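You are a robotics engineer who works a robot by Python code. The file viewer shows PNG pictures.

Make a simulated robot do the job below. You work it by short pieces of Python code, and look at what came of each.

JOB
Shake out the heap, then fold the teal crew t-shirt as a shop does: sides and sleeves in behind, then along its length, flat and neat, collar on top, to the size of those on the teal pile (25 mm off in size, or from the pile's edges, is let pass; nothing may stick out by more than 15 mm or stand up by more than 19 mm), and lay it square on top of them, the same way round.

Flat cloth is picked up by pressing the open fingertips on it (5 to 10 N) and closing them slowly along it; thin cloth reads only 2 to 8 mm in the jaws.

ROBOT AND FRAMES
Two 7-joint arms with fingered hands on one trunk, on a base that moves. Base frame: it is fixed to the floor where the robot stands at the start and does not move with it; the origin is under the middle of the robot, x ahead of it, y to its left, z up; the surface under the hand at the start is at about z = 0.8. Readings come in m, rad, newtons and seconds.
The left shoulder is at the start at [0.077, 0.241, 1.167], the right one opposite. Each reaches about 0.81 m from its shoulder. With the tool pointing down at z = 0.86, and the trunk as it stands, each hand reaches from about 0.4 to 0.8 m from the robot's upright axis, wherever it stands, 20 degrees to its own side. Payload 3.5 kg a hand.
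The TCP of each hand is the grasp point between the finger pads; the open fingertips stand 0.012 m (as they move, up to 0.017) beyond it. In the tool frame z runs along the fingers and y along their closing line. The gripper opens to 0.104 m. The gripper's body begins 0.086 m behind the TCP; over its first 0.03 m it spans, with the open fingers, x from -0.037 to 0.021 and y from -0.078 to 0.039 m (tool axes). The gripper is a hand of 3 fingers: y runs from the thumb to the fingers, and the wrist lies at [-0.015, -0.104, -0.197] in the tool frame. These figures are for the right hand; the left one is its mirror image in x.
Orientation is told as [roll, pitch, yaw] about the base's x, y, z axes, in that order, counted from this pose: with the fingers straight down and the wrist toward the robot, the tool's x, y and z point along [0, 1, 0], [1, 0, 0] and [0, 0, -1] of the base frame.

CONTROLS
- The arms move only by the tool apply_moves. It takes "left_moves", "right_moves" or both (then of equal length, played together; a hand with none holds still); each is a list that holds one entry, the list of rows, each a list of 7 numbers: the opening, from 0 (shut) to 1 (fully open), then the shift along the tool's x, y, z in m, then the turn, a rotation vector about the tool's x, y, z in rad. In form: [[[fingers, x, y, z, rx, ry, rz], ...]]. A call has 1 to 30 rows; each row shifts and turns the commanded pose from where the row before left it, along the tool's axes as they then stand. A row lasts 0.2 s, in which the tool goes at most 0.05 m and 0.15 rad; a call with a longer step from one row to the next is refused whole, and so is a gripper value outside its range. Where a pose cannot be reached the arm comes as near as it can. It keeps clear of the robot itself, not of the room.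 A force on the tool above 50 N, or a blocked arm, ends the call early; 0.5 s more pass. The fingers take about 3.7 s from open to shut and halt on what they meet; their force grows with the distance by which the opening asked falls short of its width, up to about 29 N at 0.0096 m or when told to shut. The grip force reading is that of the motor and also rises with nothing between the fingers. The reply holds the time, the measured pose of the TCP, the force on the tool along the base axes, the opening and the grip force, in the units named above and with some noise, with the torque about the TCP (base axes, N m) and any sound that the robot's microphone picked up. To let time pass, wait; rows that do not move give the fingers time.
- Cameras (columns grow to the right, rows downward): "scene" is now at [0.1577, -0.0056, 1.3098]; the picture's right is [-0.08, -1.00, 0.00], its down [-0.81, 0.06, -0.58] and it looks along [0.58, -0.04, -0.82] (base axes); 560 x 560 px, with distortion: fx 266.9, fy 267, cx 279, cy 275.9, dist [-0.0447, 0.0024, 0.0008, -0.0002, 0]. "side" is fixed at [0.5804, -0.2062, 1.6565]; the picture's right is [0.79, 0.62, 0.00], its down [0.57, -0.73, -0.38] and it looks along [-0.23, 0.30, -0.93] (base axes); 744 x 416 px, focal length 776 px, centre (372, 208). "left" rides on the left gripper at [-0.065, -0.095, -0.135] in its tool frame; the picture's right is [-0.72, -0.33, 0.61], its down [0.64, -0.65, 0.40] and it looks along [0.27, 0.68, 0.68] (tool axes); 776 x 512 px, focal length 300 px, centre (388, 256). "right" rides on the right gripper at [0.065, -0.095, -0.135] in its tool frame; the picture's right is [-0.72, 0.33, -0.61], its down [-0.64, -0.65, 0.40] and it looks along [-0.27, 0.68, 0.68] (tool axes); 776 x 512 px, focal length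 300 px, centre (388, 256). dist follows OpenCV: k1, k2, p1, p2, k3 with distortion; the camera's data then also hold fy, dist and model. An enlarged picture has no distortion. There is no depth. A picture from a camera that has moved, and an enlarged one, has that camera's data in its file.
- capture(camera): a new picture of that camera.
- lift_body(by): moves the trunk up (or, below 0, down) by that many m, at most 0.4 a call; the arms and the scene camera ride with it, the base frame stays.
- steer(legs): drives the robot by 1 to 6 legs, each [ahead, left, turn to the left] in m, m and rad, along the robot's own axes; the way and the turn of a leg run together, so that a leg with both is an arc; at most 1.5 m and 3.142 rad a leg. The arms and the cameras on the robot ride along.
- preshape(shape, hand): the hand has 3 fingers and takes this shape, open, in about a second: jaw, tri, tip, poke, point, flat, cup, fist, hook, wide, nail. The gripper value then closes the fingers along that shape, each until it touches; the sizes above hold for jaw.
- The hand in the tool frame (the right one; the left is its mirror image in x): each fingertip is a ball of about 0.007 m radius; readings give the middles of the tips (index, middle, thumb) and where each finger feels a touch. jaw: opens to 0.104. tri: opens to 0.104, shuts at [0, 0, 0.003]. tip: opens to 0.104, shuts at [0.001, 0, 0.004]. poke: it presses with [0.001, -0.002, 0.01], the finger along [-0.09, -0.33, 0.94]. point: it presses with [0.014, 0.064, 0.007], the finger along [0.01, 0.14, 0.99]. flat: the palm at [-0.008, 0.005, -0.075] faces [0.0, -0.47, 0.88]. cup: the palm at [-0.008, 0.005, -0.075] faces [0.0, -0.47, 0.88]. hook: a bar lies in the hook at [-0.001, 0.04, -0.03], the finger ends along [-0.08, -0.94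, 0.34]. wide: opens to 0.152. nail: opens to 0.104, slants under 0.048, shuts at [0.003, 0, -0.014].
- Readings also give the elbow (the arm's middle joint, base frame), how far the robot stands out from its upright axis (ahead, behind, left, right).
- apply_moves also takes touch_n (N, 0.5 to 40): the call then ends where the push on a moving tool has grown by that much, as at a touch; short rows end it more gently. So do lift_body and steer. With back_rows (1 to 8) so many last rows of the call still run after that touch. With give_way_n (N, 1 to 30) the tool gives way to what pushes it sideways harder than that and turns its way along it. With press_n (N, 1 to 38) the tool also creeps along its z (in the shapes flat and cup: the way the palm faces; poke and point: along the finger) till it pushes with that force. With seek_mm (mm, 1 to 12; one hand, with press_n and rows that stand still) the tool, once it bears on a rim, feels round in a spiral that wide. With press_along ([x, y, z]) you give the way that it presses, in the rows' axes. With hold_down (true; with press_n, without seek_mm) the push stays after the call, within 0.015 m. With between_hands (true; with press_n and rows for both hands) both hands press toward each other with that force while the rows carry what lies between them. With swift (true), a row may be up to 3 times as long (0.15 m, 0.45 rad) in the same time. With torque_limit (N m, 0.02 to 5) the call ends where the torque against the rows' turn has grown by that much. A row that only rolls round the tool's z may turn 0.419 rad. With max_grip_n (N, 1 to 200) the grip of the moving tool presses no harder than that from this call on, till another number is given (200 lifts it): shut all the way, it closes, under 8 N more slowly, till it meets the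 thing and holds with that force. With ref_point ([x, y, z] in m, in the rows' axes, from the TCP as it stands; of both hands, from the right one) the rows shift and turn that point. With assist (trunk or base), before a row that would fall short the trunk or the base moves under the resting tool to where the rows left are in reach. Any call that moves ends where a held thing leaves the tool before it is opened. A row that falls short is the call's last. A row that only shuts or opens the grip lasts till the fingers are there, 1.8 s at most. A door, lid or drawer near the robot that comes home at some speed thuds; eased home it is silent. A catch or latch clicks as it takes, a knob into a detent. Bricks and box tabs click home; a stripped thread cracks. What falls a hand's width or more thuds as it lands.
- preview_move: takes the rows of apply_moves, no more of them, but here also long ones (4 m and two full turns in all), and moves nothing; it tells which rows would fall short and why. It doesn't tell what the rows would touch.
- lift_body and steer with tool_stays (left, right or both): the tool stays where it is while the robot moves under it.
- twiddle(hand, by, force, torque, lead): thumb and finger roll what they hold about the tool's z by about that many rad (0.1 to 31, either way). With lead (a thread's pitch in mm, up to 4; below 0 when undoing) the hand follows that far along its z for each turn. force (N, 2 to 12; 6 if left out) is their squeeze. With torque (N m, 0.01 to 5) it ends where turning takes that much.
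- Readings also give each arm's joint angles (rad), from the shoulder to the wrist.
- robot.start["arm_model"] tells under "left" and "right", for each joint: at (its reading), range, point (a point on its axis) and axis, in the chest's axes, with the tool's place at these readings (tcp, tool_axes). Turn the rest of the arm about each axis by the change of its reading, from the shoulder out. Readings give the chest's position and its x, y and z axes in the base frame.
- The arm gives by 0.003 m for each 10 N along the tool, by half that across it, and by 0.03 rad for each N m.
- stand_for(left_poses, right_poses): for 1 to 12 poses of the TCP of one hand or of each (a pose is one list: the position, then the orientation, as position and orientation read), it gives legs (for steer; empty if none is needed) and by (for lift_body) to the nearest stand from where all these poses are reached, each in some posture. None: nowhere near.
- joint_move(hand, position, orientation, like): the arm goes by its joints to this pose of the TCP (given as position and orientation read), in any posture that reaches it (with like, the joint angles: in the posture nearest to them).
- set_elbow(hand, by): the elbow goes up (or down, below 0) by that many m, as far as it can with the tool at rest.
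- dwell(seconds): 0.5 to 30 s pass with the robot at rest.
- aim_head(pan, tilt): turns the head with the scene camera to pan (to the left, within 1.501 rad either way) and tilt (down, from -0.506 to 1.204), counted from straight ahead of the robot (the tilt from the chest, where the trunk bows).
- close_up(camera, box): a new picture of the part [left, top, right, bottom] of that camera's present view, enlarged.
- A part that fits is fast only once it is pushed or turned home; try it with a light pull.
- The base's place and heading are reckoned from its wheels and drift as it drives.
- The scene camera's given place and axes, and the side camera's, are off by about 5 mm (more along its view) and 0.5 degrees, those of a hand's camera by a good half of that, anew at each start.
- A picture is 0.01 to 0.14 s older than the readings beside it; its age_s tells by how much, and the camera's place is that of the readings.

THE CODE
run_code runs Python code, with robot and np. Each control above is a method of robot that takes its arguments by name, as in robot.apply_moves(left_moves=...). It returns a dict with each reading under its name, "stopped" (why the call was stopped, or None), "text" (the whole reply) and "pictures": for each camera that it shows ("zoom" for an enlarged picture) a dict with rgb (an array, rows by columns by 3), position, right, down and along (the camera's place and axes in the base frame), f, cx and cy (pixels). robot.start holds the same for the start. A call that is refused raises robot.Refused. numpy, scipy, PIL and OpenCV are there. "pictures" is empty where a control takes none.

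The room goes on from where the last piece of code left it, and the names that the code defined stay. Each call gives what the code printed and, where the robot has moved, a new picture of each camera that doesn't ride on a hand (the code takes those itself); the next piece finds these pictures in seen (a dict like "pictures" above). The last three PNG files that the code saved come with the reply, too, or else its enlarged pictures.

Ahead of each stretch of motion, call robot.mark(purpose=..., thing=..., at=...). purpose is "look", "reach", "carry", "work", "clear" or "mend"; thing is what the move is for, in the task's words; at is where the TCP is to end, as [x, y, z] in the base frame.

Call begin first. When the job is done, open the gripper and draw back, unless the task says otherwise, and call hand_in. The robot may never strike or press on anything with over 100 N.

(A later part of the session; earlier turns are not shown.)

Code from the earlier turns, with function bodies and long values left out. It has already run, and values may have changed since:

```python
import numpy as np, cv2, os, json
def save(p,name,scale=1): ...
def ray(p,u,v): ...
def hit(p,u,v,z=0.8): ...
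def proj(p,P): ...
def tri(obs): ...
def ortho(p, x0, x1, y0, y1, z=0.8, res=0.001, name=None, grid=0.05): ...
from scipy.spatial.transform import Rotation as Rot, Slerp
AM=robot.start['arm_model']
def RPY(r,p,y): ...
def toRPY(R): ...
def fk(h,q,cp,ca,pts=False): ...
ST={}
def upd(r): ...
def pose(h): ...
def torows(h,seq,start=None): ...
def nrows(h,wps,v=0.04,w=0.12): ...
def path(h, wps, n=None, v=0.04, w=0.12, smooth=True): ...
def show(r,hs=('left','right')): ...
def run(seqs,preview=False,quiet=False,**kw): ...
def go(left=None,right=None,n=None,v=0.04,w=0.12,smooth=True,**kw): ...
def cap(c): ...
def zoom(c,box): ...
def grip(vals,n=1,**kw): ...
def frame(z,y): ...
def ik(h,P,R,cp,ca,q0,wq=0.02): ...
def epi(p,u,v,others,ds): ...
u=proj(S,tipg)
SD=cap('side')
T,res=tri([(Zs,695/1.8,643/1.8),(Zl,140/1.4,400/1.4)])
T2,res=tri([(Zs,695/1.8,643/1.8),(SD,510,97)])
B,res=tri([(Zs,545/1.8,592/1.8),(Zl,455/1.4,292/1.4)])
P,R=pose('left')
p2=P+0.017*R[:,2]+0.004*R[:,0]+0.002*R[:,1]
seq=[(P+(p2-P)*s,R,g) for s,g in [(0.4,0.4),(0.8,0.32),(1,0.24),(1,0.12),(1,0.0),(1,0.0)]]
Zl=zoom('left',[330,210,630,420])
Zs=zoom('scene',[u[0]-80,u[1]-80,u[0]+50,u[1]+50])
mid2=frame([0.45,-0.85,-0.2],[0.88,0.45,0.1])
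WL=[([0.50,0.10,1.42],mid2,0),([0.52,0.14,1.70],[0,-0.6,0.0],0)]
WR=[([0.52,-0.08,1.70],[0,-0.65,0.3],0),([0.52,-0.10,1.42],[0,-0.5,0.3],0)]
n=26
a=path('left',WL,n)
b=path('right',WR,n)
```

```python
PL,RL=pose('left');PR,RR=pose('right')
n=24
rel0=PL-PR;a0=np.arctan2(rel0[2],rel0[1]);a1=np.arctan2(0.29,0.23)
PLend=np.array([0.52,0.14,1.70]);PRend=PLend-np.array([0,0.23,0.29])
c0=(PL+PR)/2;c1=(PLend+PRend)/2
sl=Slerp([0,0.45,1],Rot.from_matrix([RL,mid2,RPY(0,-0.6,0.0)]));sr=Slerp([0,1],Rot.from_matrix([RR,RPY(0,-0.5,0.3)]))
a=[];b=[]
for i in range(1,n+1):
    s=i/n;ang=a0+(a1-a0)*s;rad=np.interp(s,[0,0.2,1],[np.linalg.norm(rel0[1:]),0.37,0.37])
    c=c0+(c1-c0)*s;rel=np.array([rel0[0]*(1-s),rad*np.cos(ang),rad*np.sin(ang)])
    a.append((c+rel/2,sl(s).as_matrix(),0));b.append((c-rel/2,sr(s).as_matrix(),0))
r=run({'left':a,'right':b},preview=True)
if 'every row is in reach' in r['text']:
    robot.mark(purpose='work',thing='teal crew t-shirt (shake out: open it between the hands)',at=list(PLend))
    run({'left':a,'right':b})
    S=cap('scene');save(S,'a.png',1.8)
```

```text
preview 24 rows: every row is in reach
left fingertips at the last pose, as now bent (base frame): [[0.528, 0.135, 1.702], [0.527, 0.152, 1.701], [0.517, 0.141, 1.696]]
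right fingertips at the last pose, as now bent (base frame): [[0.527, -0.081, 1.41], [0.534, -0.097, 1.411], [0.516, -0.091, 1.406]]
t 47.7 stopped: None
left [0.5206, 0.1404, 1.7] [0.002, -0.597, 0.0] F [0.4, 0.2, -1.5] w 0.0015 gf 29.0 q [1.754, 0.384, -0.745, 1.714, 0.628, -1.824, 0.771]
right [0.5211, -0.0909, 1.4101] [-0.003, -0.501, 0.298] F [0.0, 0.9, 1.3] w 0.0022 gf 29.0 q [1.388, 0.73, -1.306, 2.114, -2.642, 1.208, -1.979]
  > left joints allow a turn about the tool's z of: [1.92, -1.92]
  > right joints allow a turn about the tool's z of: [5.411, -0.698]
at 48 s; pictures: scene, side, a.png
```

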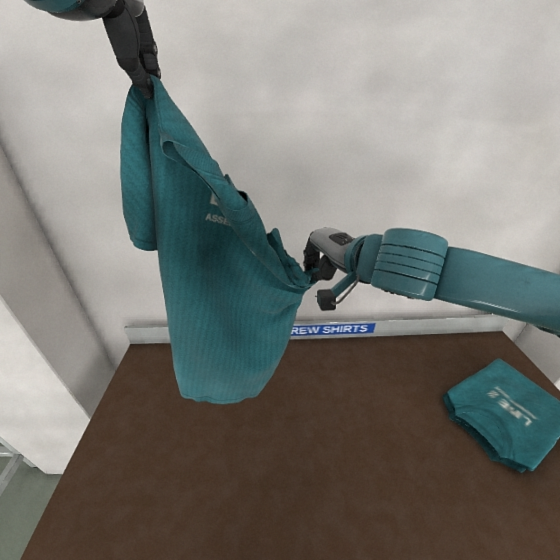

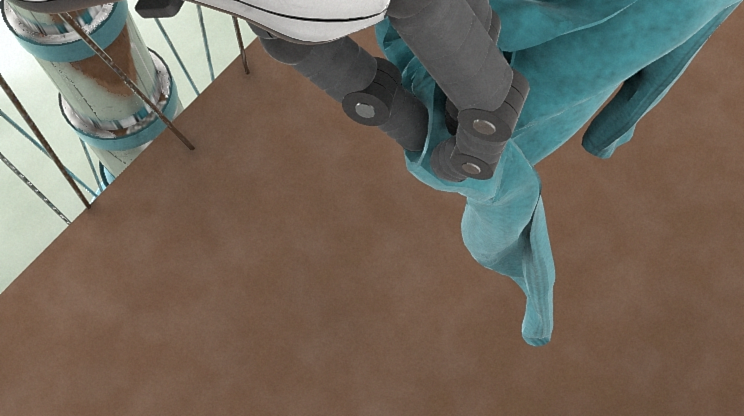

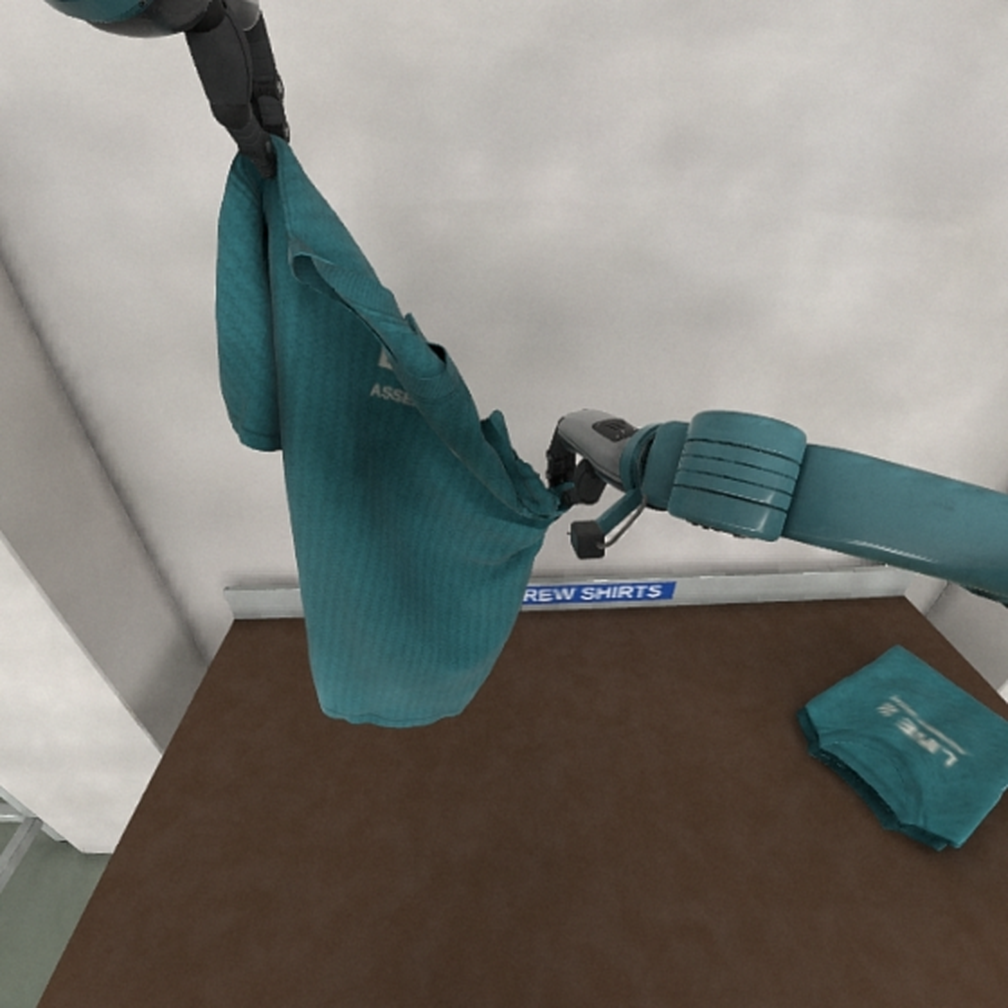

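```python
Lc=cap('left');Zl=zoom('left',[300,210,600,420]);save(Zl,'b.png',1.4)
save(zoom('scene',[100,50,200,150]),'a.png',1.6)
save(cap('right'),'c.png',1.3)
print(ST['left_fingertips'],ST['right_fingertips'])
```

```text
[[-0.0048, 0.0071, 0.0037], [0.01, 0.0051, 0.0028], [0.0003, -0.0044, 0.0007]] [[0.0075, 0.0081, 0.0042], [-0.0103, 0.0099, 0.0038], [0.0004, -0.0063, 0.002]]
at 51 s; pictures: b.png, a.png, c.png
```

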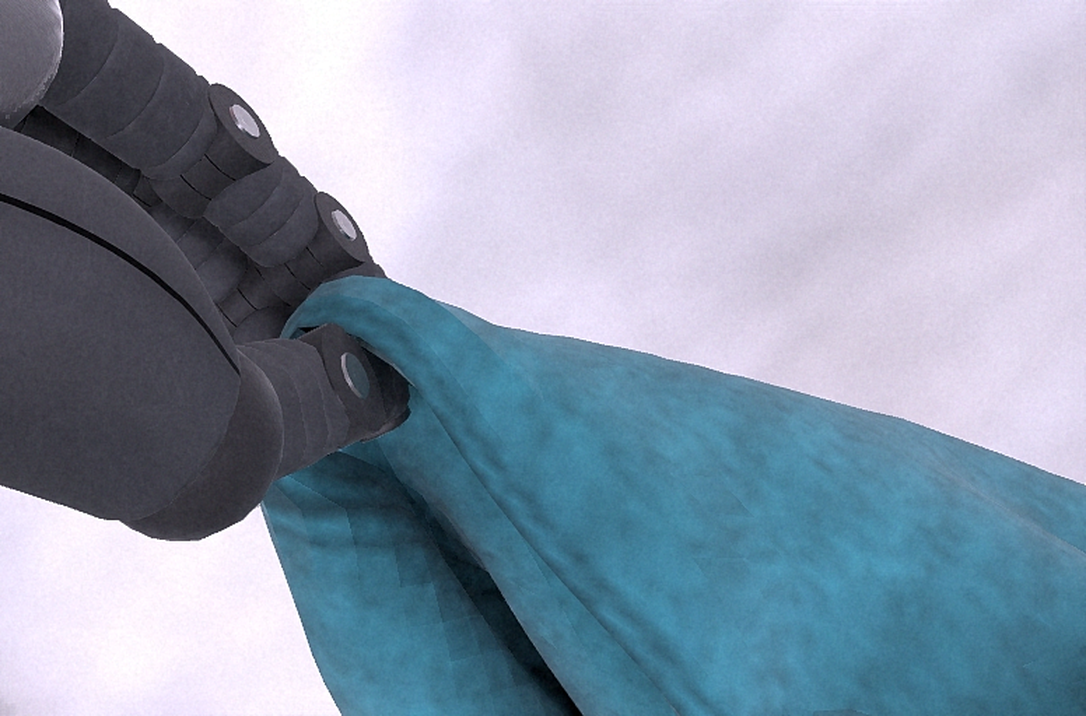

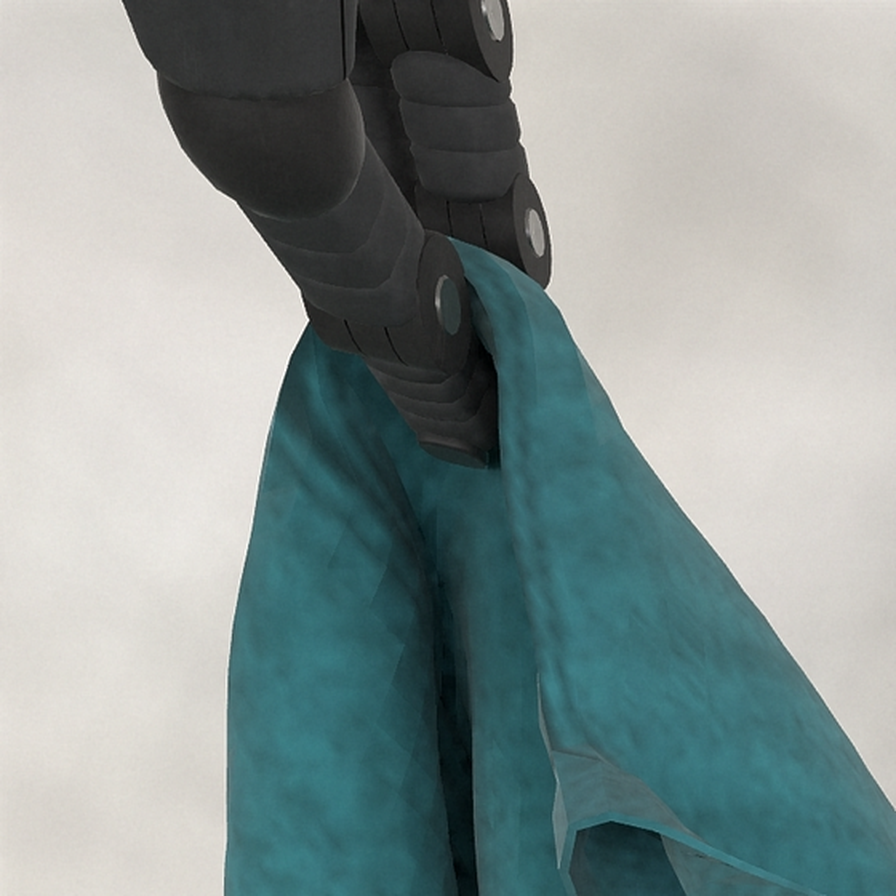

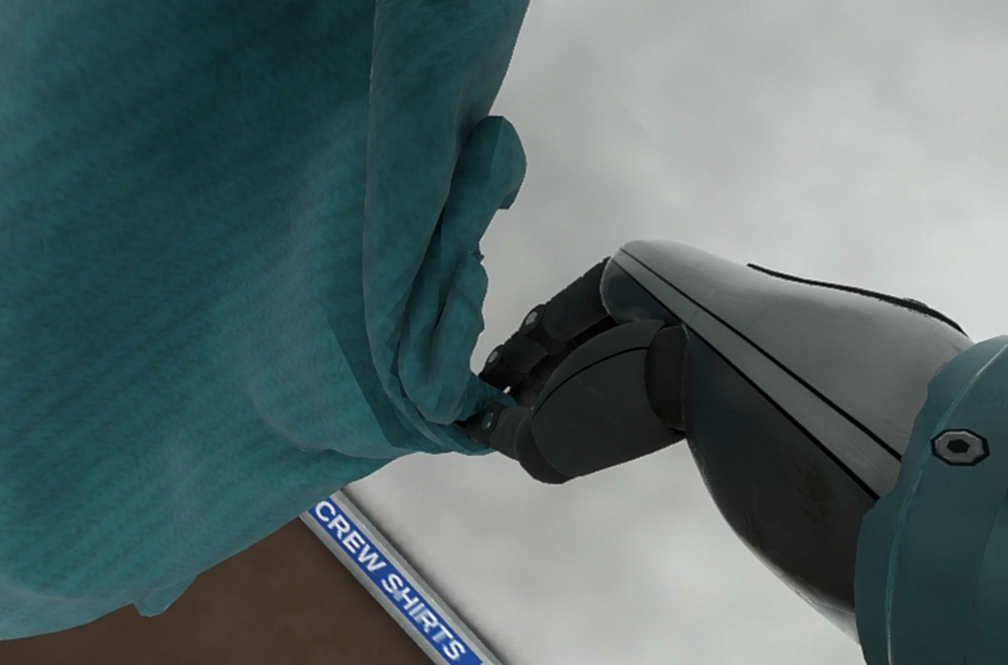

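```python
robot.mark(purpose='clear',thing='teal crew t-shirt (let go of the armhole)',at=[0.47,-0.13,1.33])
PR,RR=pose('right')
seq=[(PR+np.array([0,0.02,-0.015]),RR,0.15),(PR+np.array([0,0.04,-0.03]),RR,0.4)]
run({'right':seq},quiet=True)
go(right=[([0.50,-0.10,1.39],RR,0.55),([0.45,-0.16,1.36],[0.35,-0.6,0.3],0.55)],v=0.03)
upd(robot.dwell(seconds=1.5))
S=cap('scene');save(zoom('scene',[70,70,330,420]),'a.png',1.8)
Rc=cap('right');save(Rc,'b.png',1.3)
Lc=cap('left');save(Lc,'c.png',1.3)
```

```text
t 53.6 stopped: None
right [0.4496, -0.1607, 1.3607] [0.351, -0.6, 0.299] F [-0.3, 0.8, 1.9] w 0.0551 gf 0.0 q [1.023, 1.255, -1.232, 2.314, -2.838, 0.508, -1.752]
  > right joints allow a turn about the tool's z of: [5.934, -0.349]
at 56 s; pictures: scene, side, a.png, b.png, c.png
```

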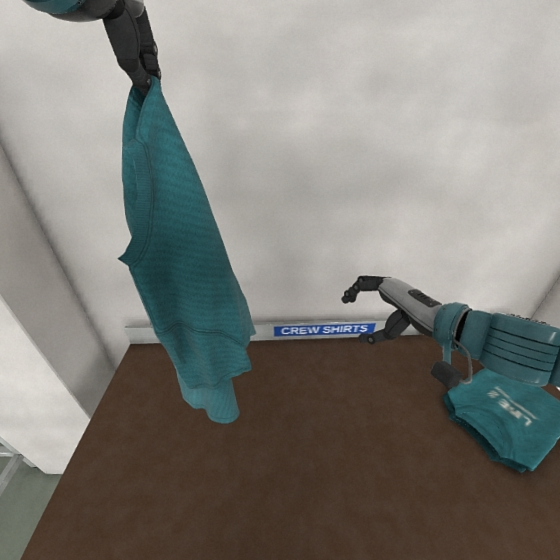

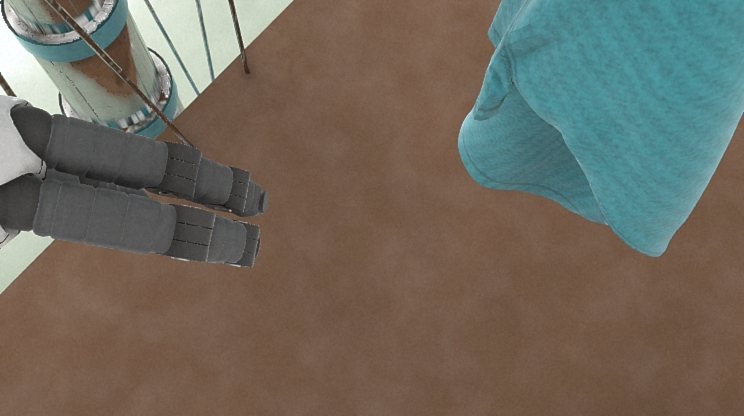

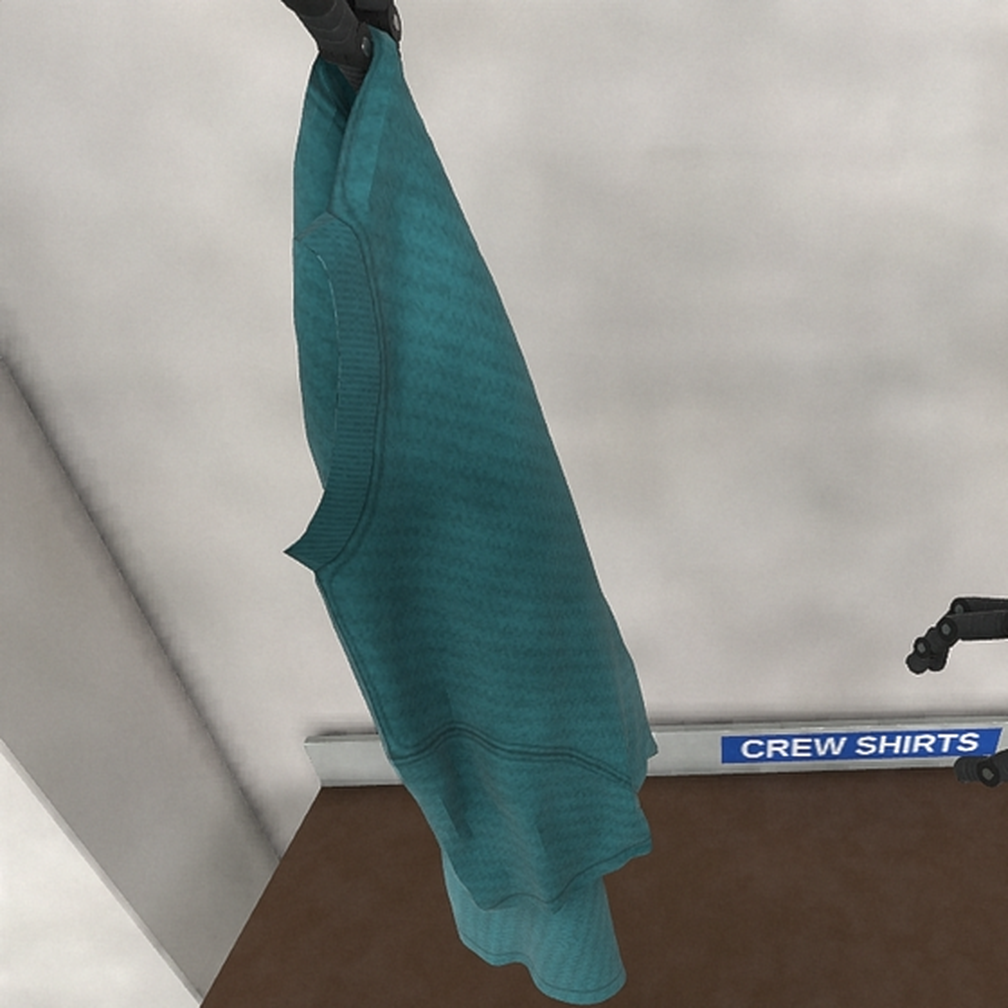

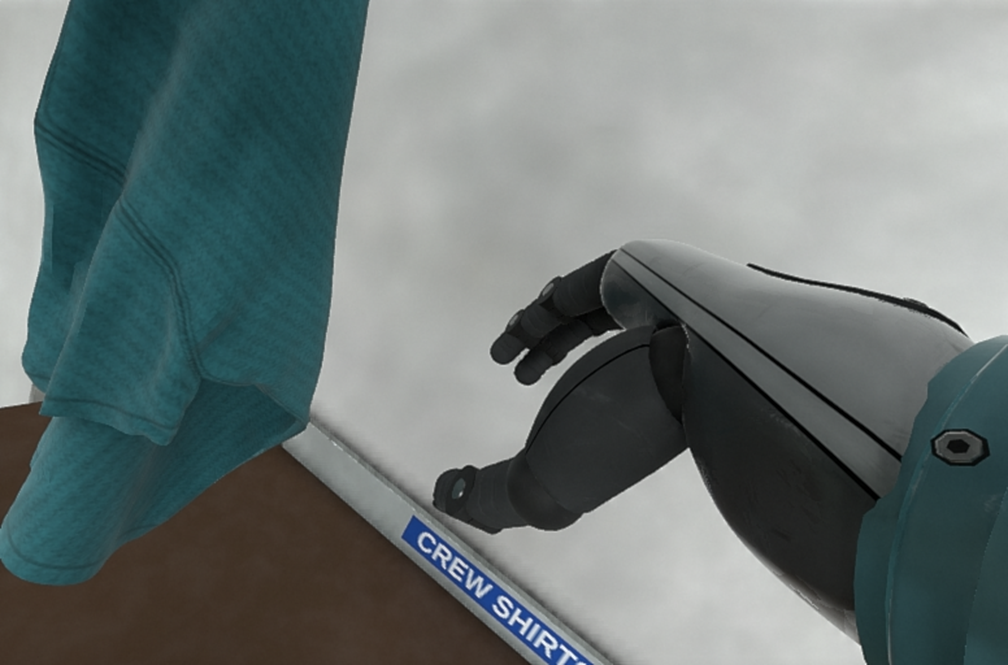

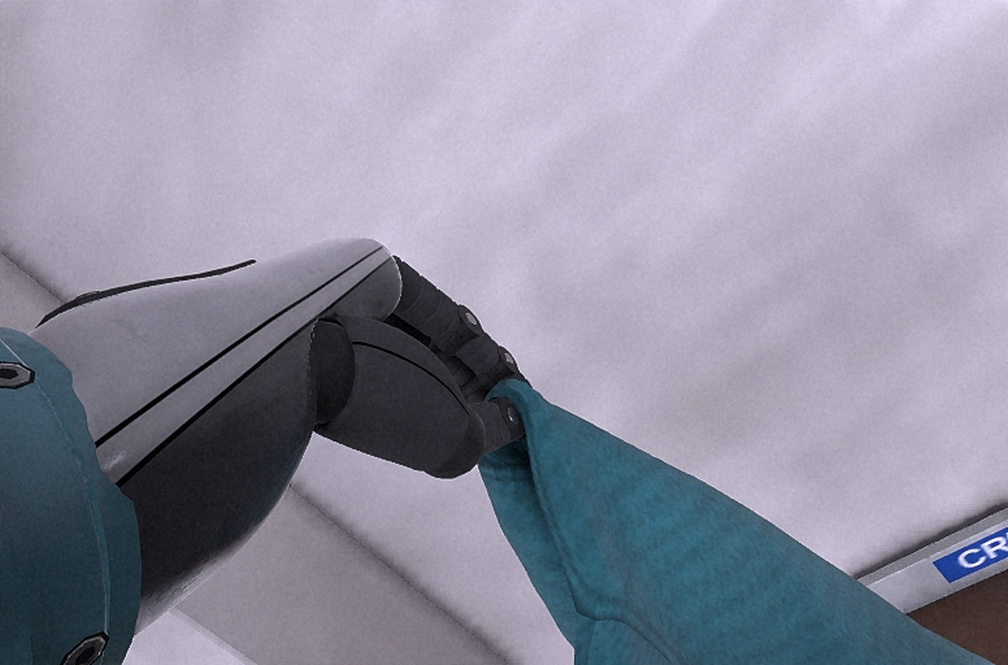

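```python
Zs=zoom('scene',[110,220,270,380]);save(Zs,'a.png',1.8)
Zr=zoom('right',[0,0,300,340]);save(Zr,'b.png',1.3)
SD=cap('side')
Zo=zoom('scene',[70,70,330,420])
T=tri([(Zo,386/1.8,752/1.8),(Rc,36/1.3,122/1.3)]);print('tip',T)
print('mid',tri([(Zo,455/1.8,727/1.8),(Rc,95/1.3,160/1.3)]))
print('pit',tri([(Zo,632/1.8,788/1.8),(Rc,203/1.3,375/1.3)]))
print('cuffcorner',tri([(Zo,650/1.8,855/1.8),(Rc,168/1.3,443/1.3)]))
print('hemcorner',tri([(Zo,657/1.8,755/1.8),(Rc,308/1.3,428/1.3),(SD,658,256)]))
print('cufftop',tri([(Zo,465/1.8,905/1.8),(Rc,30/1.3,380/1.3)]))
```

```text
tip (array([0.4351, 0.1967, 1.3536]), array([0.0013, 0.0013]))
mid (array([0.4535, 0.1604, 1.3502]), array([0.005, 0.005]))
pit (array([0.4941, 0.0569, 1.2367]), array([0.0061, 0.0061]))
cuffcorner (array([0.4729, 0.0446, 1.1863]), array([0.0023, 0.0023]))
hemcorner (array([0.6282, 0.0515, 1.1397]), array([0.0043, 0.004 , 0.0032]))
cufftop (array([0.4612, 0.1969, 1.147 ]), array([0.0029, 0.0029]))
at 60 s; pictures: a.png, b.png
```

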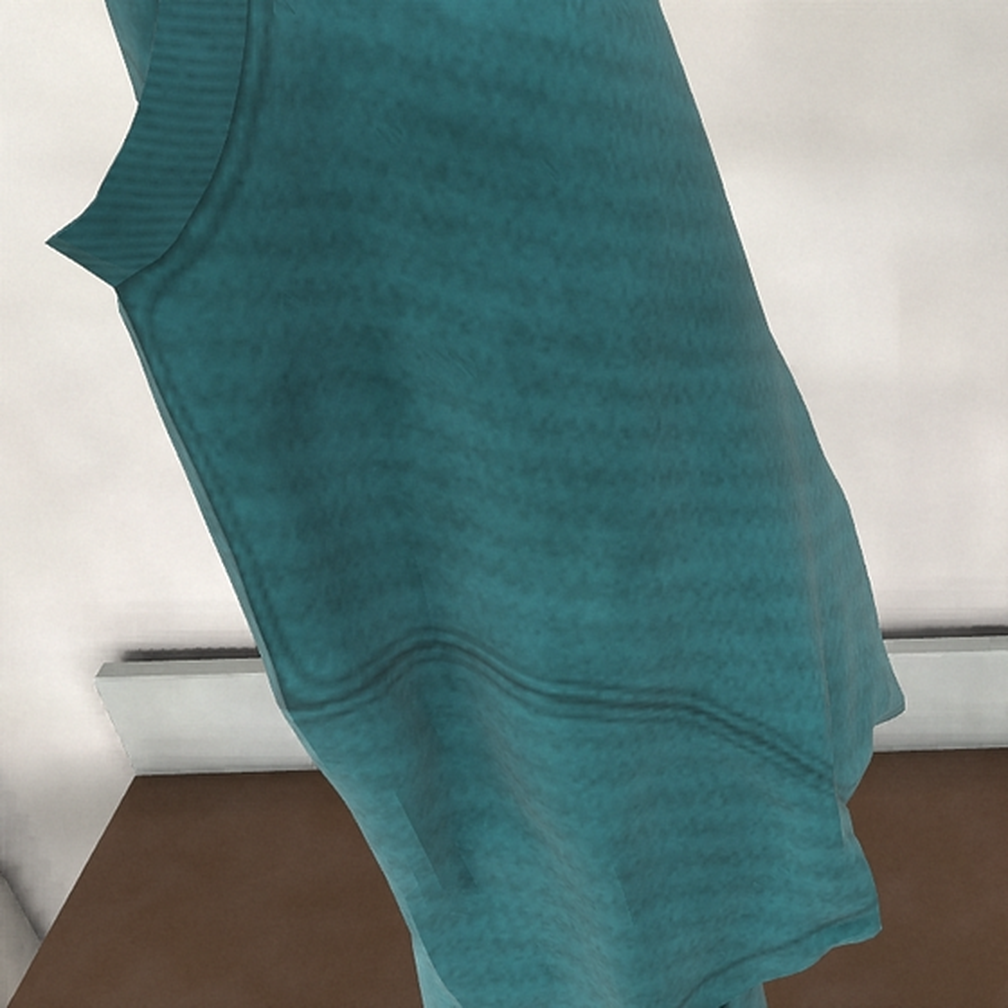

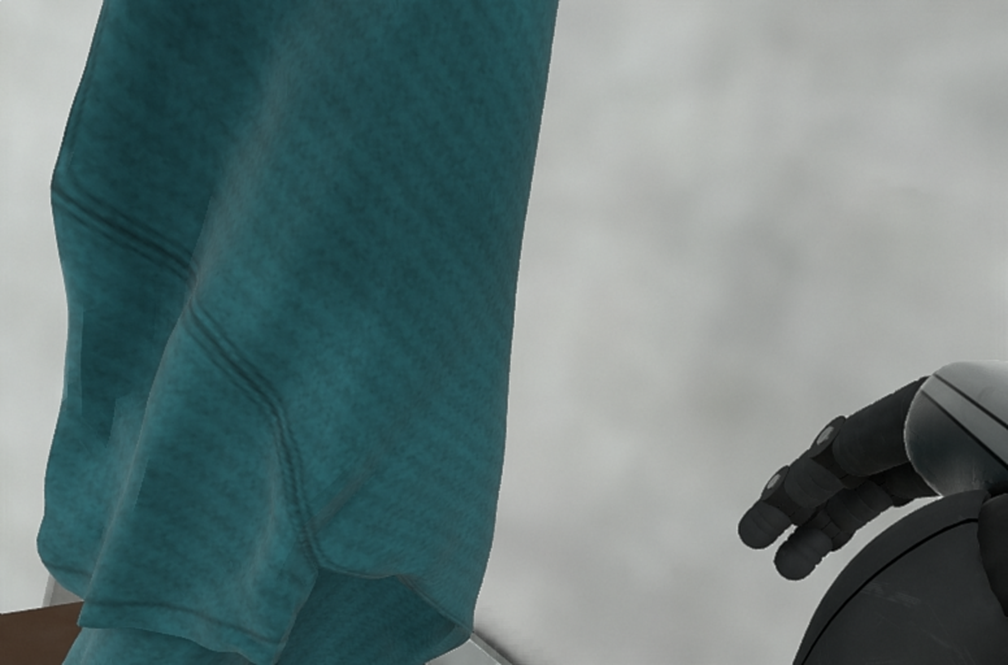

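```python
cp=np.array(ST['chest position']);ca=ST['chest axes']
def follow(h,seq,cp=None,ca=None,q=None,verbose=False):
    cp=np.array(ST['chest position']) if cp is None else cp;ca=ST['chest axes'] if ca is None else ca
    q=np.array(ST[h+'_joint angles']) if q is None else q;worst=0;lo,hi=np.array(AM[h]['range']).T
    for p,R,g in seq:
        q,e1,e2=ik(h,np.array(p),R,cp,ca,q);worst=max(worst,e1+0.2*e2)
        if verbose: print(q.round(2),round(e1,3),round(e2,3))
    return q,worst,np.minimum(q-lo,hi-q).min()
for pos in ([0.55,0.0,1.60],[0.52,0.03,1.60],[0.52,0.03,1.56]):
  for pitch in (-0.3,0,0.3):
    for yaw in (1.1,1.4):
        q,w_,m_=follow('left',path('left',[(pos,[0,pitch,yaw],0)],n=6));print(pos,pitch,yaw,q.round(2),round(w_,3),round(m_,2))
```

```text
[0.55, 0.0, 1.6] -0.3 1.1 [ 2.14 -0.37 -1.72  0.55  1.15 -1.98  1.65] 0.052 0.03
[0.55, 0.0, 1.6] -0.3 1.4 [ 2.22 -0.37 -2.01  0.57  1.53 -1.98  1.89] 0.098 0.03
[0.55, 0.0, 1.6] 0 1.1 [ 2.13 -0.37 -1.57  0.35  1.23 -1.96  1.59] 0.052 0.03
[0.55, 0.0, 1.6] 0 1.4 [ 2.19 -0.37 -1.93  0.36  1.65 -1.98  1.87] 0.081 0.03
[0.55, 0.0, 1.6] 0.3 1.1 [ 2.09 -0.35 -1.1   0.2   0.99 -1.97  1.53] 0.055 0.04
[0.55, 0.0, 1.6] 0.3 1.4 [ 2.15 -0.35 -1.71  0.2   1.65 -1.98  1.85] 0.067 0.03
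[0.52, 0.03, 1.6] -0.3 1.1 [ 2.26 -0.37 -2.02  0.59  1.52 -1.98  1.67] 0.017 0.03
[0.52, 0.03, 1.6] -0.3 1.4 [ 2.33 -0.37 -2.25  0.64  1.82 -1.98  1.9 ] 0.065 0.03
[0.52, 0.03, 1.6] 0 1.1 [ 2.22 -0.37 -1.98  0.34  1.68 -1.98  1.55] 0.015 0.03
[0.52, 0.03, 1.6] 0 1.4 [ 2.3  -0.37 -2.32  0.42  2.08 -1.98  1.84] 0.046 0.03
[0.52, 0.03, 1.6] 0.3 1.1 [ 2.2  -0.32 -2.02  0.2   1.94 -1.98  1.5 ] 0.021 0.03
[0.52, 0.03, 1.6] 0.3 1.4 [ 2.26 -0.35 -2.54  0.25  2.48 -1.98  1.78] 0.033 0.03
[0.52, 0.03, 1.56] -0.3 1.1 [ 2.2  -0.37 -2.04  0.65  1.53 -1.98  1.76] 0.005 0.03
[0.52, 0.03, 1.56] -0.3 1.4 [ 2.26 -0.37 -2.23  0.68  1.81 -1.98  1.98] 0.053 0.03
[0.52, 0.03, 1.56] 0 1.1 [ 2.15 -0.35 -1.93  0.42  1.62 -1.98  1.64] 0.0 0.03
[0.52, 0.03, 1.56] 0 1.4 [ 2.22 -0.37 -2.27  0.45  2.01 -1.98  1.9 ] 0.03 0.03
[0.52, 0.03, 1.56] 0.3 1.1 [ 2.12 -0.32 -1.86  0.23  1.77 -1.98  1.54] 0.002 0.03
[0.52, 0.03, 1.56] 0.3 1.4 [ 2.18 -0.37 -2.51  0.23  2.44 -1.98  1.79] 0.014 0.03
at 60 s; pictures: none, as the robot has not moved
```

```python
import time
# fast FK/IK
class Arm:
    def __init__(s,h):
        M=AM[h];s.a=np.array(M['axis']);s.a/=np.linalg.norm(s.a,axis=1)[:,None];s.p=np.array(M['point']);s.at=np.array(M['at'])
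        s.tcp=np.array(M['tcp']);s.ax=np.array(M['tool_axes']).T;s.lo,s.hi=np.array(M['range']).T
        s.K=[np.array([[0,-a[2],a[1]],[a[2],0,-a[0]],[-a[1],a[0],0]]) for a in s.a];s.K2=[k@k for k in s.K]
    def fk(s,q):
        R=np.eye(3);t=np.zeros(3);ps=np.zeros((7,3));As=np.zeros((7,3));d=q-s.at;sn=np.sin(d);cs=1-np.cos(d);I=np.eye(3)
        for i in range(7):
            ps[i]=R@s.p[i]+t;As[i]=R@s.a[i];Ri=I+sn[i]*s.K[i]+cs[i]*s.K2[i]
            t=R@(s.p[i]-Ri@s.p[i])+t;R=R@Ri
        return R@s.tcp+t,R@s.ax,ps,As
    def ik(s,P,R,q,it=40,mg=0.05):
        q=np.array(q,float);lo=s.lo+mg;hi=s.hi-mg;mid=(lo+hi)/2;rng=(hi-lo)/2
        for k in range(it):
            p,r,ps,As=s.fk(q);E=R@r.T;w=0.5*np.array([E[2,1]-E[1,2],E[0,2]-E[2,0],E[1,0]-E[0,1]])
            c=(np.trace(E)-1)/2;n=np.linalg.norm(w);ang=np.arctan2(n,c);w=w*(ang/n) if n>1e-9 else w
            e=np.r_[P-p,0.25*w]
            if k>5 and np.linalg.norm(e)<3e-4: break
            J=np.vstack([np.cross(As,p-ps).T,0.25*As.T])
            free=np.ones(7)
            for _ in range(2):
                Jf=J*free;Ji=Jf.T@np.linalg.inv(Jf@Jf.T+1e-3*np.eye(6))
                u=(q-mid)/rng;dq=Ji@e+((np.eye(7)-Ji@Jf)@(-0.15*u**7)*free if k<6 else 0)
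                blk=((q>=hi-1e-6)&(dq>0))|((q<=lo+1e-6)&(dq<0))
                if not blk.any(): break
                free=free*(~blk)
            m=np.abs(dq).max()
            if m>0.3: dq*=0.3/m
            q=np.clip(q+dq,lo,hi)
        return q,np.linalg.norm(e),ps
ARM={h:Arm(h) for h in('left','right')}
def Rz(a): return Rot.from_euler('z',a).as_matrix()
def chest(z,bx=0,by=0,hd=0):
    pit=np.interp(z,[0.9,1.17,1.52,1.7],[0.5,0.159,0.0045,0]);x=np.interp(z,[0.9,1.17,1.52,1.7],[0.16,0.061,0.006,0.004])
    C=Rz(hd)@Rot.from_euler('y',pit).as_matrix();return Rz(hd)@np.array([x,0,z])+np.array([bx,by,0]),C
def track(h,seq,ch,q=None,verbose=False):
    c,C=ch;q=np.array(ST[h+'_joint angles']) if q is None else q;worst=0;A=ARM[h]
    for p,R,g in seq:
        q,e,ps=A.ik(C.T@(np.array(p)-c),C.T@R,q);worst=max(worst,e)
        if verbose: print(np.round(p,2),q.round(2),round(e,3),'wrist(chest)',ps[5].round(2),'elbow',ps[3].round(2))
    return q,worst,np.minimum(q-A.lo,A.hi-q).min()
rel=np.array([-0.085,0.057,-0.346]);out=[]
t0=time.time()
for cz in (1.52,1.64):
  ch=chest(cz)
  for yaw in (0.9,1.2,1.5):
    for pos in ([0.52,0.05,1.55],[0.52,0.12,1.55],[0.56,0.12,1.55],[0.5,0.0,1.55]):
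      for pitch in (-0.4,0.0):
        q,wl,ml=track('left',path('left',[(pos,[0,pitch,yaw],0)],n=4),ch)
        if wl>0.003: continue
        T=np.array(pos)+Rz(yaw)@rel;ed=np.radians(117)+yaw
        for mis in (0,0.3):
          for tau in (0,0.5):
            e=ed+mis;zt=np.array([-np.cos(e)*np.cos(tau),-np.sin(e)*np.cos(tau),-np.sin(tau)]);yt=np.array([-np.sin(e),np.cos(e),0])
            Rg=frame(zt,yt);q2,wr,mr=track('right',path('right',[(T-0.08*zt,Rg,0),(T+0.02*zt,Rg,0)],n=7),ch)
            if wr<0.003:
                ps=ARM['right'].fk(q2)[2];out.append((cz,yaw,pos,pitch,mis,tau,round(ml,2),round(mr,2),q.round(1),q2.round(1),ps[5].round(2)))
print(time.time()-t0,len(out))
for o in out: print(o)
```

```text
6.203290939331055 12
(1.52, 1.5, [0.52, 0.12, 1.55], 0.0, 0.3, 0, np.float64(0.05), np.float64(0.05), array([ 2.3, -0.2, -2.4,  0.6,  2.1, -2. ,  1.9]), array([-0.1, -0.4, -0.4,  1.5, -2.2, -0.4, -2.9]), array([ 0.25,  0.  , -0.33]))
(1.64, 0.9, [0.5, 0.0, 1.55], -0.4, 0.3, 0, np.float64(0.1), np.float64(0.05), array([ 2. , -0.3, -2. ,  1.2,  1.4, -1.9,  2.2]), array([ 0.2, -0.4, -0.8,  0.6, -1.8, -1.5, -2.5]), array([ 0.21,  0.05, -0.45]))
(1.64, 0.9, [0.5, 0.0, 1.55], 0.0, 0.3, 0, np.float64(0.17), np.float64(0.05), array([ 2. , -0.1, -1.8,  1.2,  1.5, -1.8,  2. ]), array([ 0.2, -0.4, -0.8,  0.6, -1.8, -1.5, -2.5]), array([ 0.21,  0.05, -0.45]))
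(1.64, 1.2, [0.52, 0.05, 1.55], -0.4, 0.3, 0, np.float64(0.05), np.float64(0.12), array([ 2. , -0.3, -2.2,  0.9,  1.5, -2. ,  2.2]), array([ 0.1, -0.3, -0.6,  0.8, -2.1, -1.1, -2.5]), array([ 0.23,  0.02, -0.45]))
(1.64, 1.2, [0.52, 0.05, 1.55], 0.0, 0.3, 0, np.float64(0.11), np.float64(0.12), array([ 2. , -0.1, -1.9,  1. ,  1.6, -1.9,  2.1]), array([ 0.1, -0.3, -0.6,  0.8, -2.1, -1.1, -2.5]), array([ 0.23,  0.02, -0.45]))
(1.64, 1.2, [0.5, 0.0, 1.55], 0.0, 0, 0, np.float64(0.09), np.float64(0.08), array([ 2. , -0.3, -1.9,  0.9,  1.6, -1.9,  2.2]), array([ 0.1, -0.3, -0.6,  0.7, -2. , -1.4, -2.6]), array([ 0.23,  0.03, -0.45]))
(1.64, 1.2, [0.5, 0.0, 1.55], 0.0, 0.3, 0, np.float64(0.09), np.float64(0.23), array([ 2. , -0.3, -1.9,  0.9,  1.6, -1.9,  2.2]), array([-0.1, -0.2, -0.5,  1. , -2.1, -1. , -2.5]), array([ 0.21, -0.03, -0.45]))
(1.64, 1.5, [0.52, 0.05, 1.55], 0.0, 0, 0, np.float64(0.05), np.float64(0.15), array([ 2. , -0.3, -2.1,  0.7,  1.8, -2. ,  2.2]), array([ 0.1, -0.3, -0.6,  0.8, -2.1, -1. , -2.5]), array([ 0.25, -0.  , -0.45]))
(1.64, 1.5, [0.52, 0.05, 1.55], 0.0, 0.3, 0, np.float64(0.05), np.float64(0.34), array([ 2. , -0.3, -2.1,  0.7,  1.8, -2. ,  2.2]), array([ 0.1, -0.1, -0.6,  1. , -2.2, -0.7, -2.4]), array([ 0.25, -0.07, -0.45]))
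(1.64, 1.5, [0.52, 0.12, 1.55], -0.4, 0.3, 0, np.float64(0.05), np.float64(0.17), array([ 2. , -0.3, -2.5,  0.8,  1.8, -2. ,  2.2]), array([ 0.2, -0.2, -0.7,  0.7, -2.1, -0.9, -2.4]), array([ 0.25,  0.  , -0.45]))
(1.64, 1.5, [0.52, 0.12, 1.55], 0.0, 0.3, 0, np.float64(0.09), np.float64(0.17), array([ 2. ,  0. , -2. ,  1. ,  1.7, -1.9,  2.3]), array([ 0.2, -0.2, -0.7,  0.7, -2.1, -0.9, -2.4]), array([ 0.25,  0.  , -0.45]))
(1.64, 1.5, [0.56, 0.12, 1.55], 0.0, 0.3, 0, np.float64(0.06), np.float64(0.09), array([ 1.9, -0.1, -2. ,  0.6,  1.6, -2. ,  2.1]), array([ 0.4, -0.3, -0.8,  0.4, -2.1, -0.9, -2.2]), array([ 0.29,  0.  , -0.45]))
at 60 s; pictures: none, as the robot has not moved
```

```python
out=[];t0=time.time()
ch=chest(1.52)
for yaw in (0.5,0.7,0.9):
    for pos in ([0.56,0.0,1.60],[0.58,0.05,1.62],[0.54,-0.05,1.62],[0.6,0.0,1.62],[0.54,0.0,1.66],[0.58,-0.05,1.62]):
      for pitch in (-0.5,-0.2):
        q,wl,ml=track('left',path('left',[(pos,[0,pitch,yaw],0)],n=4),ch)
        if wl>0.003: continue
        T=np.array(pos)+Rz(yaw)@rel;ed=np.radians(117)+yaw
        for mis in (0.5,0.7,0.9):
          for tau in (-0.3,0,0.4):
            e=ed+mis;zt=np.array([-np.cos(e)*np.cos(tau),-np.sin(e)*np.cos(tau),-np.sin(tau)]);yt=np.array([-np.sin(e),np.cos(e),0])
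            Rg=frame(zt,yt);q2,wr,mr=track('right',path('right',[(T-0.05*zt,Rg,0),(T+0.02*zt,Rg,0)],n=7),ch)
            if wr<0.003:
                ps=ARM['right'].fk(q2)[2];out.append((round(float(min(ml,mr)),2),yaw,pos,pitch,mis,tau,q.round(1),q2.round(1),ps[5].round(2)))
for yaw in (-2.2,-2.5,-2.8):
    for pos in ([0.36,0.1,1.58],[0.40,0.05,1.58],[0.36,0.05,1.54]):
      for pitch in (0,0.3,0.6):
        q,wl,ml=track('left',path('left',[(pos,[0,pitch,yaw],0)],n=10),ch)
        if wl>0.003: continue
        T=np.array(pos)+Rz(yaw)@rel;ed=np.radians(117)+yaw
        for mis in (0,-0.4):
          for tau in (0,0.5):
            e=ed+mis;zt=np.array([-np.cos(e)*np.cos(tau),-np.sin(e)*np.cos(tau),-np.sin(tau)]);yt=np.array([-np.sin(e),np.cos(e),0])
            Rg=frame(zt,yt);q2,wr,mr=track('right',path('right',[(T-0.05*zt,Rg,0),(T+0.02*zt,Rg,0)],n=7),ch)
            if wr<0.003:
                ps=ARM['right'].fk(q2)[2];out.append((round(float(min(ml,mr)),2),yaw,pos,pitch,mis,tau,q.round(1),q2.round(1),ps[5].round(2)))
print(time.time()-t0,len(out))
for o in sorted(out,key=lambda o:-o[0])[:40]: print(o)
```

```text
8.582456111907959 41
(0.21, -2.8, [0.36, 0.05, 1.54], 0.6, -0.4, 0, array([ 2.1,  0.3, -1.4,  1.6,  2.2, -1.8, -1.4]), array([ 1.1,  0.3, -2.1,  1. , -2.3, -0.9, -1.1]), array([ 0.43, -0.18, -0.34]))
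(0.15, -2.5, [0.36, 0.1, 1.58], 0.6, -0.4, 0, array([ 2.2,  0.4, -1.5,  1.5,  2.2, -1.9, -1.2]), array([ 1.1, -0.1, -2.2,  0.4, -2.5, -1.2, -0.7]), array([ 0.49, -0.1 , -0.3 ]))
(0.13, -2.8, [0.36, 0.1, 1.58], 0.6, -0.4, 0, array([ 2.2,  0.4, -1.5,  1.6,  2.3, -1.9, -1.5]), array([ 1.2,  0.3, -2.1,  1.1, -2.2, -0.7, -1.2]), array([ 0.43, -0.13, -0.3 ]))
(0.13, -2.8, [0.36, 0.1, 1.58], 0.6, -0.4, 0.5, array([ 2.2,  0.4, -1.5,  1.6,  2.3, -1.9, -1.5]), array([ 0.9,  0.4, -1.3,  1.4, -1.4,  0.4, -2.7]), array([ 0.42, -0.12, -0.21]))
(0.12, -2.8, [0.4, 0.05, 1.58], 0.6, -0.4, 0, array([ 2.2,  0.2, -1.5,  1.3,  2.2, -1.9, -1.6]), array([ 1.2,  0.3, -2.1,  0.9, -2.3, -0.9, -1. ]), array([ 0.47, -0.18, -0.3 ]))
(0.11, 0.7, [0.56, 0.0, 1.6], -0.5, 0.9, -0.3, array([ 2.1, -0.3, -1.6,  0.8,  0.9, -1.9,  1.5]), array([-0. , -0.2, -0.6,  1.4, -2.2, -0.8, -2.6]), array([ 0.26,  0.  , -0.33]))
(0.1, 0.7, [0.56, 0.0, 1.6], -0.5, 0.7, -0.3, array([ 2.1, -0.3, -1.6,  0.8,  0.9, -1.9,  1.5]), array([ 0. , -0.3, -0.6,  1.3, -2.1, -1.1, -2.7]), array([ 0.27,  0.04, -0.33]))
(0.1, -2.8, [0.36, 0.05, 1.54], 0.3, -0.4, 0, array([ 2. ,  0.2, -1.4,  1.4,  2.3, -1.9, -1.4]), array([ 1.1,  0.3, -2.1,  1. , -2.3, -0.9, -1.1]), array([ 0.43, -0.18, -0.34]))
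(0.09, 0.5, [0.54, -0.05, 1.62], -0.5, 0.7, -0.3, array([ 2.1, -0.3, -1.5,  0.9,  0.8, -1.9,  1.4]), array([ 0. , -0.3, -0.6,  1.4, -2.1, -1.2, -2.9]), array([ 0.26,  0.05, -0.31]))
(0.09, 0.5, [0.54, -0.05, 1.62], -0.5, 0.9, -0.3, array([ 2.1, -0.3, -1.5,  0.9,  0.8, -1.9,  1.4]), array([-0.1, -0.3, -0.6,  1.5, -2.2, -0.9, -2.8]), array([ 0.25,  0.01, -0.31]))
(0.08, 0.5, [0.56, 0.0, 1.6], -0.5, 0.9, -0.3, array([ 2. , -0.1, -1.5,  1.1,  0.8, -1.9,  1.4]), array([ 0.1, -0.3, -0.7,  1.2, -2.1, -1.2, -2.7]), array([ 0.27,  0.06, -0.33]))
(0.08, 0.5, [0.56, 0.0, 1.6], -0.2, 0.9, -0.3, array([ 2.1, -0.2, -1.4,  0.8,  1. , -1.8,  1.3]), array([ 0.1, -0.3, -0.7,  1.2, -2.1, -1.2, -2.7]), array([ 0.27,  0.06, -0.33]))
(0.08, 0.5, [0.6, 0.0, 1.62], -0.5, 0.9, -0.3, array([ 2. , -0.2, -1.4,  0.8,  0.6, -1.7,  1.3]), array([ 0.2, -0.3, -0.7,  1.1, -2. , -1.1, -2.8]), array([ 0.31,  0.06, -0.31]))
(0.08, 0.7, [0.58, 0.05, 1.62], -0.5, 0.9, -0.3, array([ 2. , -0.2, -1.5,  0.9,  0.7, -1.9,  1.4]), array([ 0.1, -0.3, -0.6,  1.3, -2.1, -0.9, -2.7]), array([ 0.28,  0.05, -0.31]))
(0.08, 0.7, [0.58, 0.05, 1.62], -0.2, 0.9, -0.3, array([ 2.1, -0.3, -1.4,  0.4,  0.9, -1.8,  1.2]), array([ 0.1, -0.3, -0.6,  1.3, -2.1, -0.9, -2.7]), array([ 0.28,  0.05, -0.31]))
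(0.08, -2.5, [0.36, 0.1, 1.58], 0.3, -0.4, 0, array([ 2.1,  0.4, -1.4,  1.4,  2.4, -1.9, -1.2]), array([ 1.1, -0.1, -2.2,  0.4, -2.5, -1.2, -0.7]), array([ 0.49, -0.1 , -0.3 ]))
(0.08, -2.8, [0.4, 0.05, 1.58], 0.6, -0.4, 0.5, array([ 2.2,  0.2, -1.5,  1.3,  2.2, -1.9, -1.6]), array([ 0.8,  0.4, -0.9,  1.3, -1.4,  0.7, -2.9]), array([ 0.46, -0.17, -0.21]))
(0.07, 0.7, [0.56, 0.0, 1.6], -0.5, 0.5, -0.3, array([ 2.1, -0.3, -1.6,  0.8,  0.9, -1.9,  1.5]), array([ 0.2, -0.3, -0.7,  1.1, -1.9, -1.4, -2.8]), array([ 0.28,  0.08, -0.33]))
(0.06, 0.5, [0.54, -0.05, 1.62], -0.5, 0.5, -0.3, array([ 2.1, -0.3, -1.5,  0.9,  0.8, -1.9,  1.4]), array([ 0.2, -0.3, -0.7,  1.2, -1.9, -1.6, -2.9]), array([ 0.28,  0.08, -0.31]))
(0.06, 0.7, [0.58, 0.05, 1.62], -0.5, 0.7, -0.3, array([ 2. , -0.2, -1.5,  0.9,  0.7, -1.9,  1.4]), array([ 0.3, -0.3, -0.8,  1.1, -1.9, -1.3, -2.8]), array([ 0.29,  0.09, -0.31]))
(0.06, 0.7, [0.58, 0.05, 1.62], -0.2, 0.7, -0.3, array([ 2.1, -0.3, -1.4,  0.4,  0.9, -1.8,  1.2]), array([ 0.3, -0.3, -0.8,  1.1, -1.9, -1.3, -2.8]), array([ 0.29,  0.09, -0.31]))
(0.06, 0.7, [0.54, 0.0, 1.66], -0.5, 0.7, -0.3, array([ 2.2, -0.3, -1.6,  0.7,  0.9, -1.9,  1.4]), array([-0.1, -0.3, -0.6,  1.6, -2.1, -1. , -2.9]), array([ 0.25,  0.04, -0.27]))
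(0.06, 0.7, [0.54, 0.0, 1.66], -0.5, 0.9, -0.3, array([ 2.2, -0.3, -1.6,  0.7,  0.9, -1.9,  1.4]), array([-0.2, -0.3, -0.5,  1.7, -2.2, -0.6, -2.8]), array([ 0.24,  0.  , -0.27]))
(0.06, -2.8, [0.36, 0.1, 1.58], 0.3, -0.4, 0, array([ 2.2,  0.3, -1.5,  1.3,  2.5, -2. , -1.6]), array([ 1.2,  0.3, -2.1,  1.1, -2.2, -0.7, -1.2]), array([ 0.43, -0.13, -0.3 ]))
(0.06, -2.8, [0.36, 0.1, 1.58], 0.3, -0.4, 0.5, array([ 2.2,  0.3, -1.5,  1.3,  2.5, -2. , -1.6]), array([ 0.9,  0.4, -1.3,  1.4, -1.4,  0.4, -2.7]), array([ 0.42, -0.12, -0.21]))
(0.06, -2.8, [0.36, 0.05, 1.54], 0.3, -0.4, 0.5, array([ 2. ,  0.2, -1.4,  1.4,  2.3, -1.9, -1.4]), array([ 0.6,  0.4, -0.9,  1.4, -1.5,  0.7, -2.9]), array([ 0.42, -0.17, -0.25]))
(0.06, -2.8, [0.36, 0.05, 1.54], 0.6, -0.4, 0.5, array([ 2.1,  0.3, -1.4,  1.6,  2.2, -1.8, -1.4]), array([ 0.6,  0.4, -0.9,  1.4, -1.5,  0.7, -2.9]), array([ 0.42, -0.17, -0.25]))
(0.05, 0.5, [0.56, 0.0, 1.6], -0.5, 0.7, -0.3, array([ 2. , -0.1, -1.5,  1.1,  0.8, -1.9,  1.4]), array([ 0.3, -0.3, -0.9,  1. , -1.8, -1.5, -2.8]), array([ 0.28,  0.1 , -0.33]))
(0.05, 0.5, [0.56, 0.0, 1.6], -0.2, 0.7, -0.3, array([ 2.1, -0.2, -1.4,  0.8,  1. , -1.8,  1.3]), array([ 0.3, -0.3, -0.9,  1. , -1.8, -1.5, -2.8]), array([ 0.28,  0.1 , -0.33]))
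(0.05, 0.5, [0.58, 0.05, 1.62], -0.5, 0.9, -0.3, array([ 2. ,  0. , -1.4,  1.2,  0.7, -1.9,  1.3]), array([ 0.4, -0.3, -1. ,  1. , -1.7, -1.4, -2.8]), array([ 0.29,  0.11, -0.31]))
(0.05, 0.5, [0.58, 0.05, 1.62], -0.2, 0.9, -0.3, array([ 2.1, -0.1, -1.3,  0.8,  0.9, -1.8,  1.2]), array([ 0.4, -0.3, -1. ,  1. , -1.7, -1.4, -2.8]), array([ 0.29,  0.11, -0.31]))
(0.05, 0.5, [0.6, 0.0, 1.62], -0.5, 0.7, -0.3, array([ 2. , -0.2, -1.4,  0.8,  0.6, -1.7,  1.3]), array([ 0.4, -0.4, -0.9,  0.9, -1.7, -1.5, -2.8]), array([ 0.32,  0.1 , -0.31]))
(0.05, 0.5, [0.54, 0.0, 1.66], -0.5, 0.9, -0.3, array([ 2.2, -0.2, -1.5,  1. ,  0.9, -1.9,  1.4]), array([-0. , -0.3, -0.7,  1.5, -2.1, -1. , -3. ]), array([ 0.25,  0.06, -0.27]))
(0.05, 0.5, [0.54, 0.0, 1.66], -0.2, 0.9, -0.3, array([ 2.2, -0.3, -1.4,  0.5,  1. , -1.8,  1.1]), array([-0. , -0.3, -0.7,  1.5, -2.1, -1. , -3. ]), array([ 0.25,  0.06, -0.27]))
(0.05, 0.7, [0.58, 0.05, 1.62], -0.5, 0.5, -0.3, array([ 2. , -0.2, -1.5,  0.9,  0.7, -1.9,  1.4]), array([ 0.6, -0.4, -1.3,  0.8, -1.3, -1.8, -2.8]), array([ 0.3 ,  0.13, -0.31]))
(0.05, 0.7, [0.58, 0.05, 1.62], -0.2, 0.5, -0.3, array([ 2.1, -0.3, -1.4,  0.4,  0.9, -1.8,  1.2]), array([ 0.6, -0.4, -1.3,  0.8, -1.3, -1.8, -2.8]), array([ 0.3 ,  0.13, -0.31]))
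(0.05, -2.5, [0.36, 0.1, 1.58], 0, -0.4, 0, array([ 2. ,  0.4, -1.3,  1.2,  2.5, -2. , -1.2]), array([ 1.1, -0.1, -2.2,  0.4, -2.5, -1.2, -0.7]), array([ 0.49, -0.1 , -0.3 ]))
(0.05, -2.8, [0.4, 0.05, 1.58], 0.3, -0.4, 0, array([ 2.2,  0.1, -1.7,  1. ,  2.5, -2. , -1.7]), array([ 1.2,  0.3, -2.1,  0.9, -2.3, -0.9, -1. ]), array([ 0.47, -0.18, -0.3 ]))
(0.05, -2.8, [0.4, 0.05, 1.58], 0.3, -0.4, 0.5, array([ 2.2,  0.1, -1.7,  1. ,  2.5, -2. , -1.7]), array([ 0.8,  0.4, -0.9,  1.3, -1.4,  0.7, -2.9]), array([ 0.46, -0.17, -0.21]))
(0.05, -2.8, [0.36, 0.05, 1.54], 0, -0.4, 0, array([ 2. ,  0.2, -1.5,  1.2,  2.6, -2. , -1.5]), array([ 1.1,  0.3, -2.1,  1. , -2.3, -0.9, -1.1]), array([ 0.43, -0.18, -0.34]))
at 60 s; pictures: none, as the robot has not moved
```

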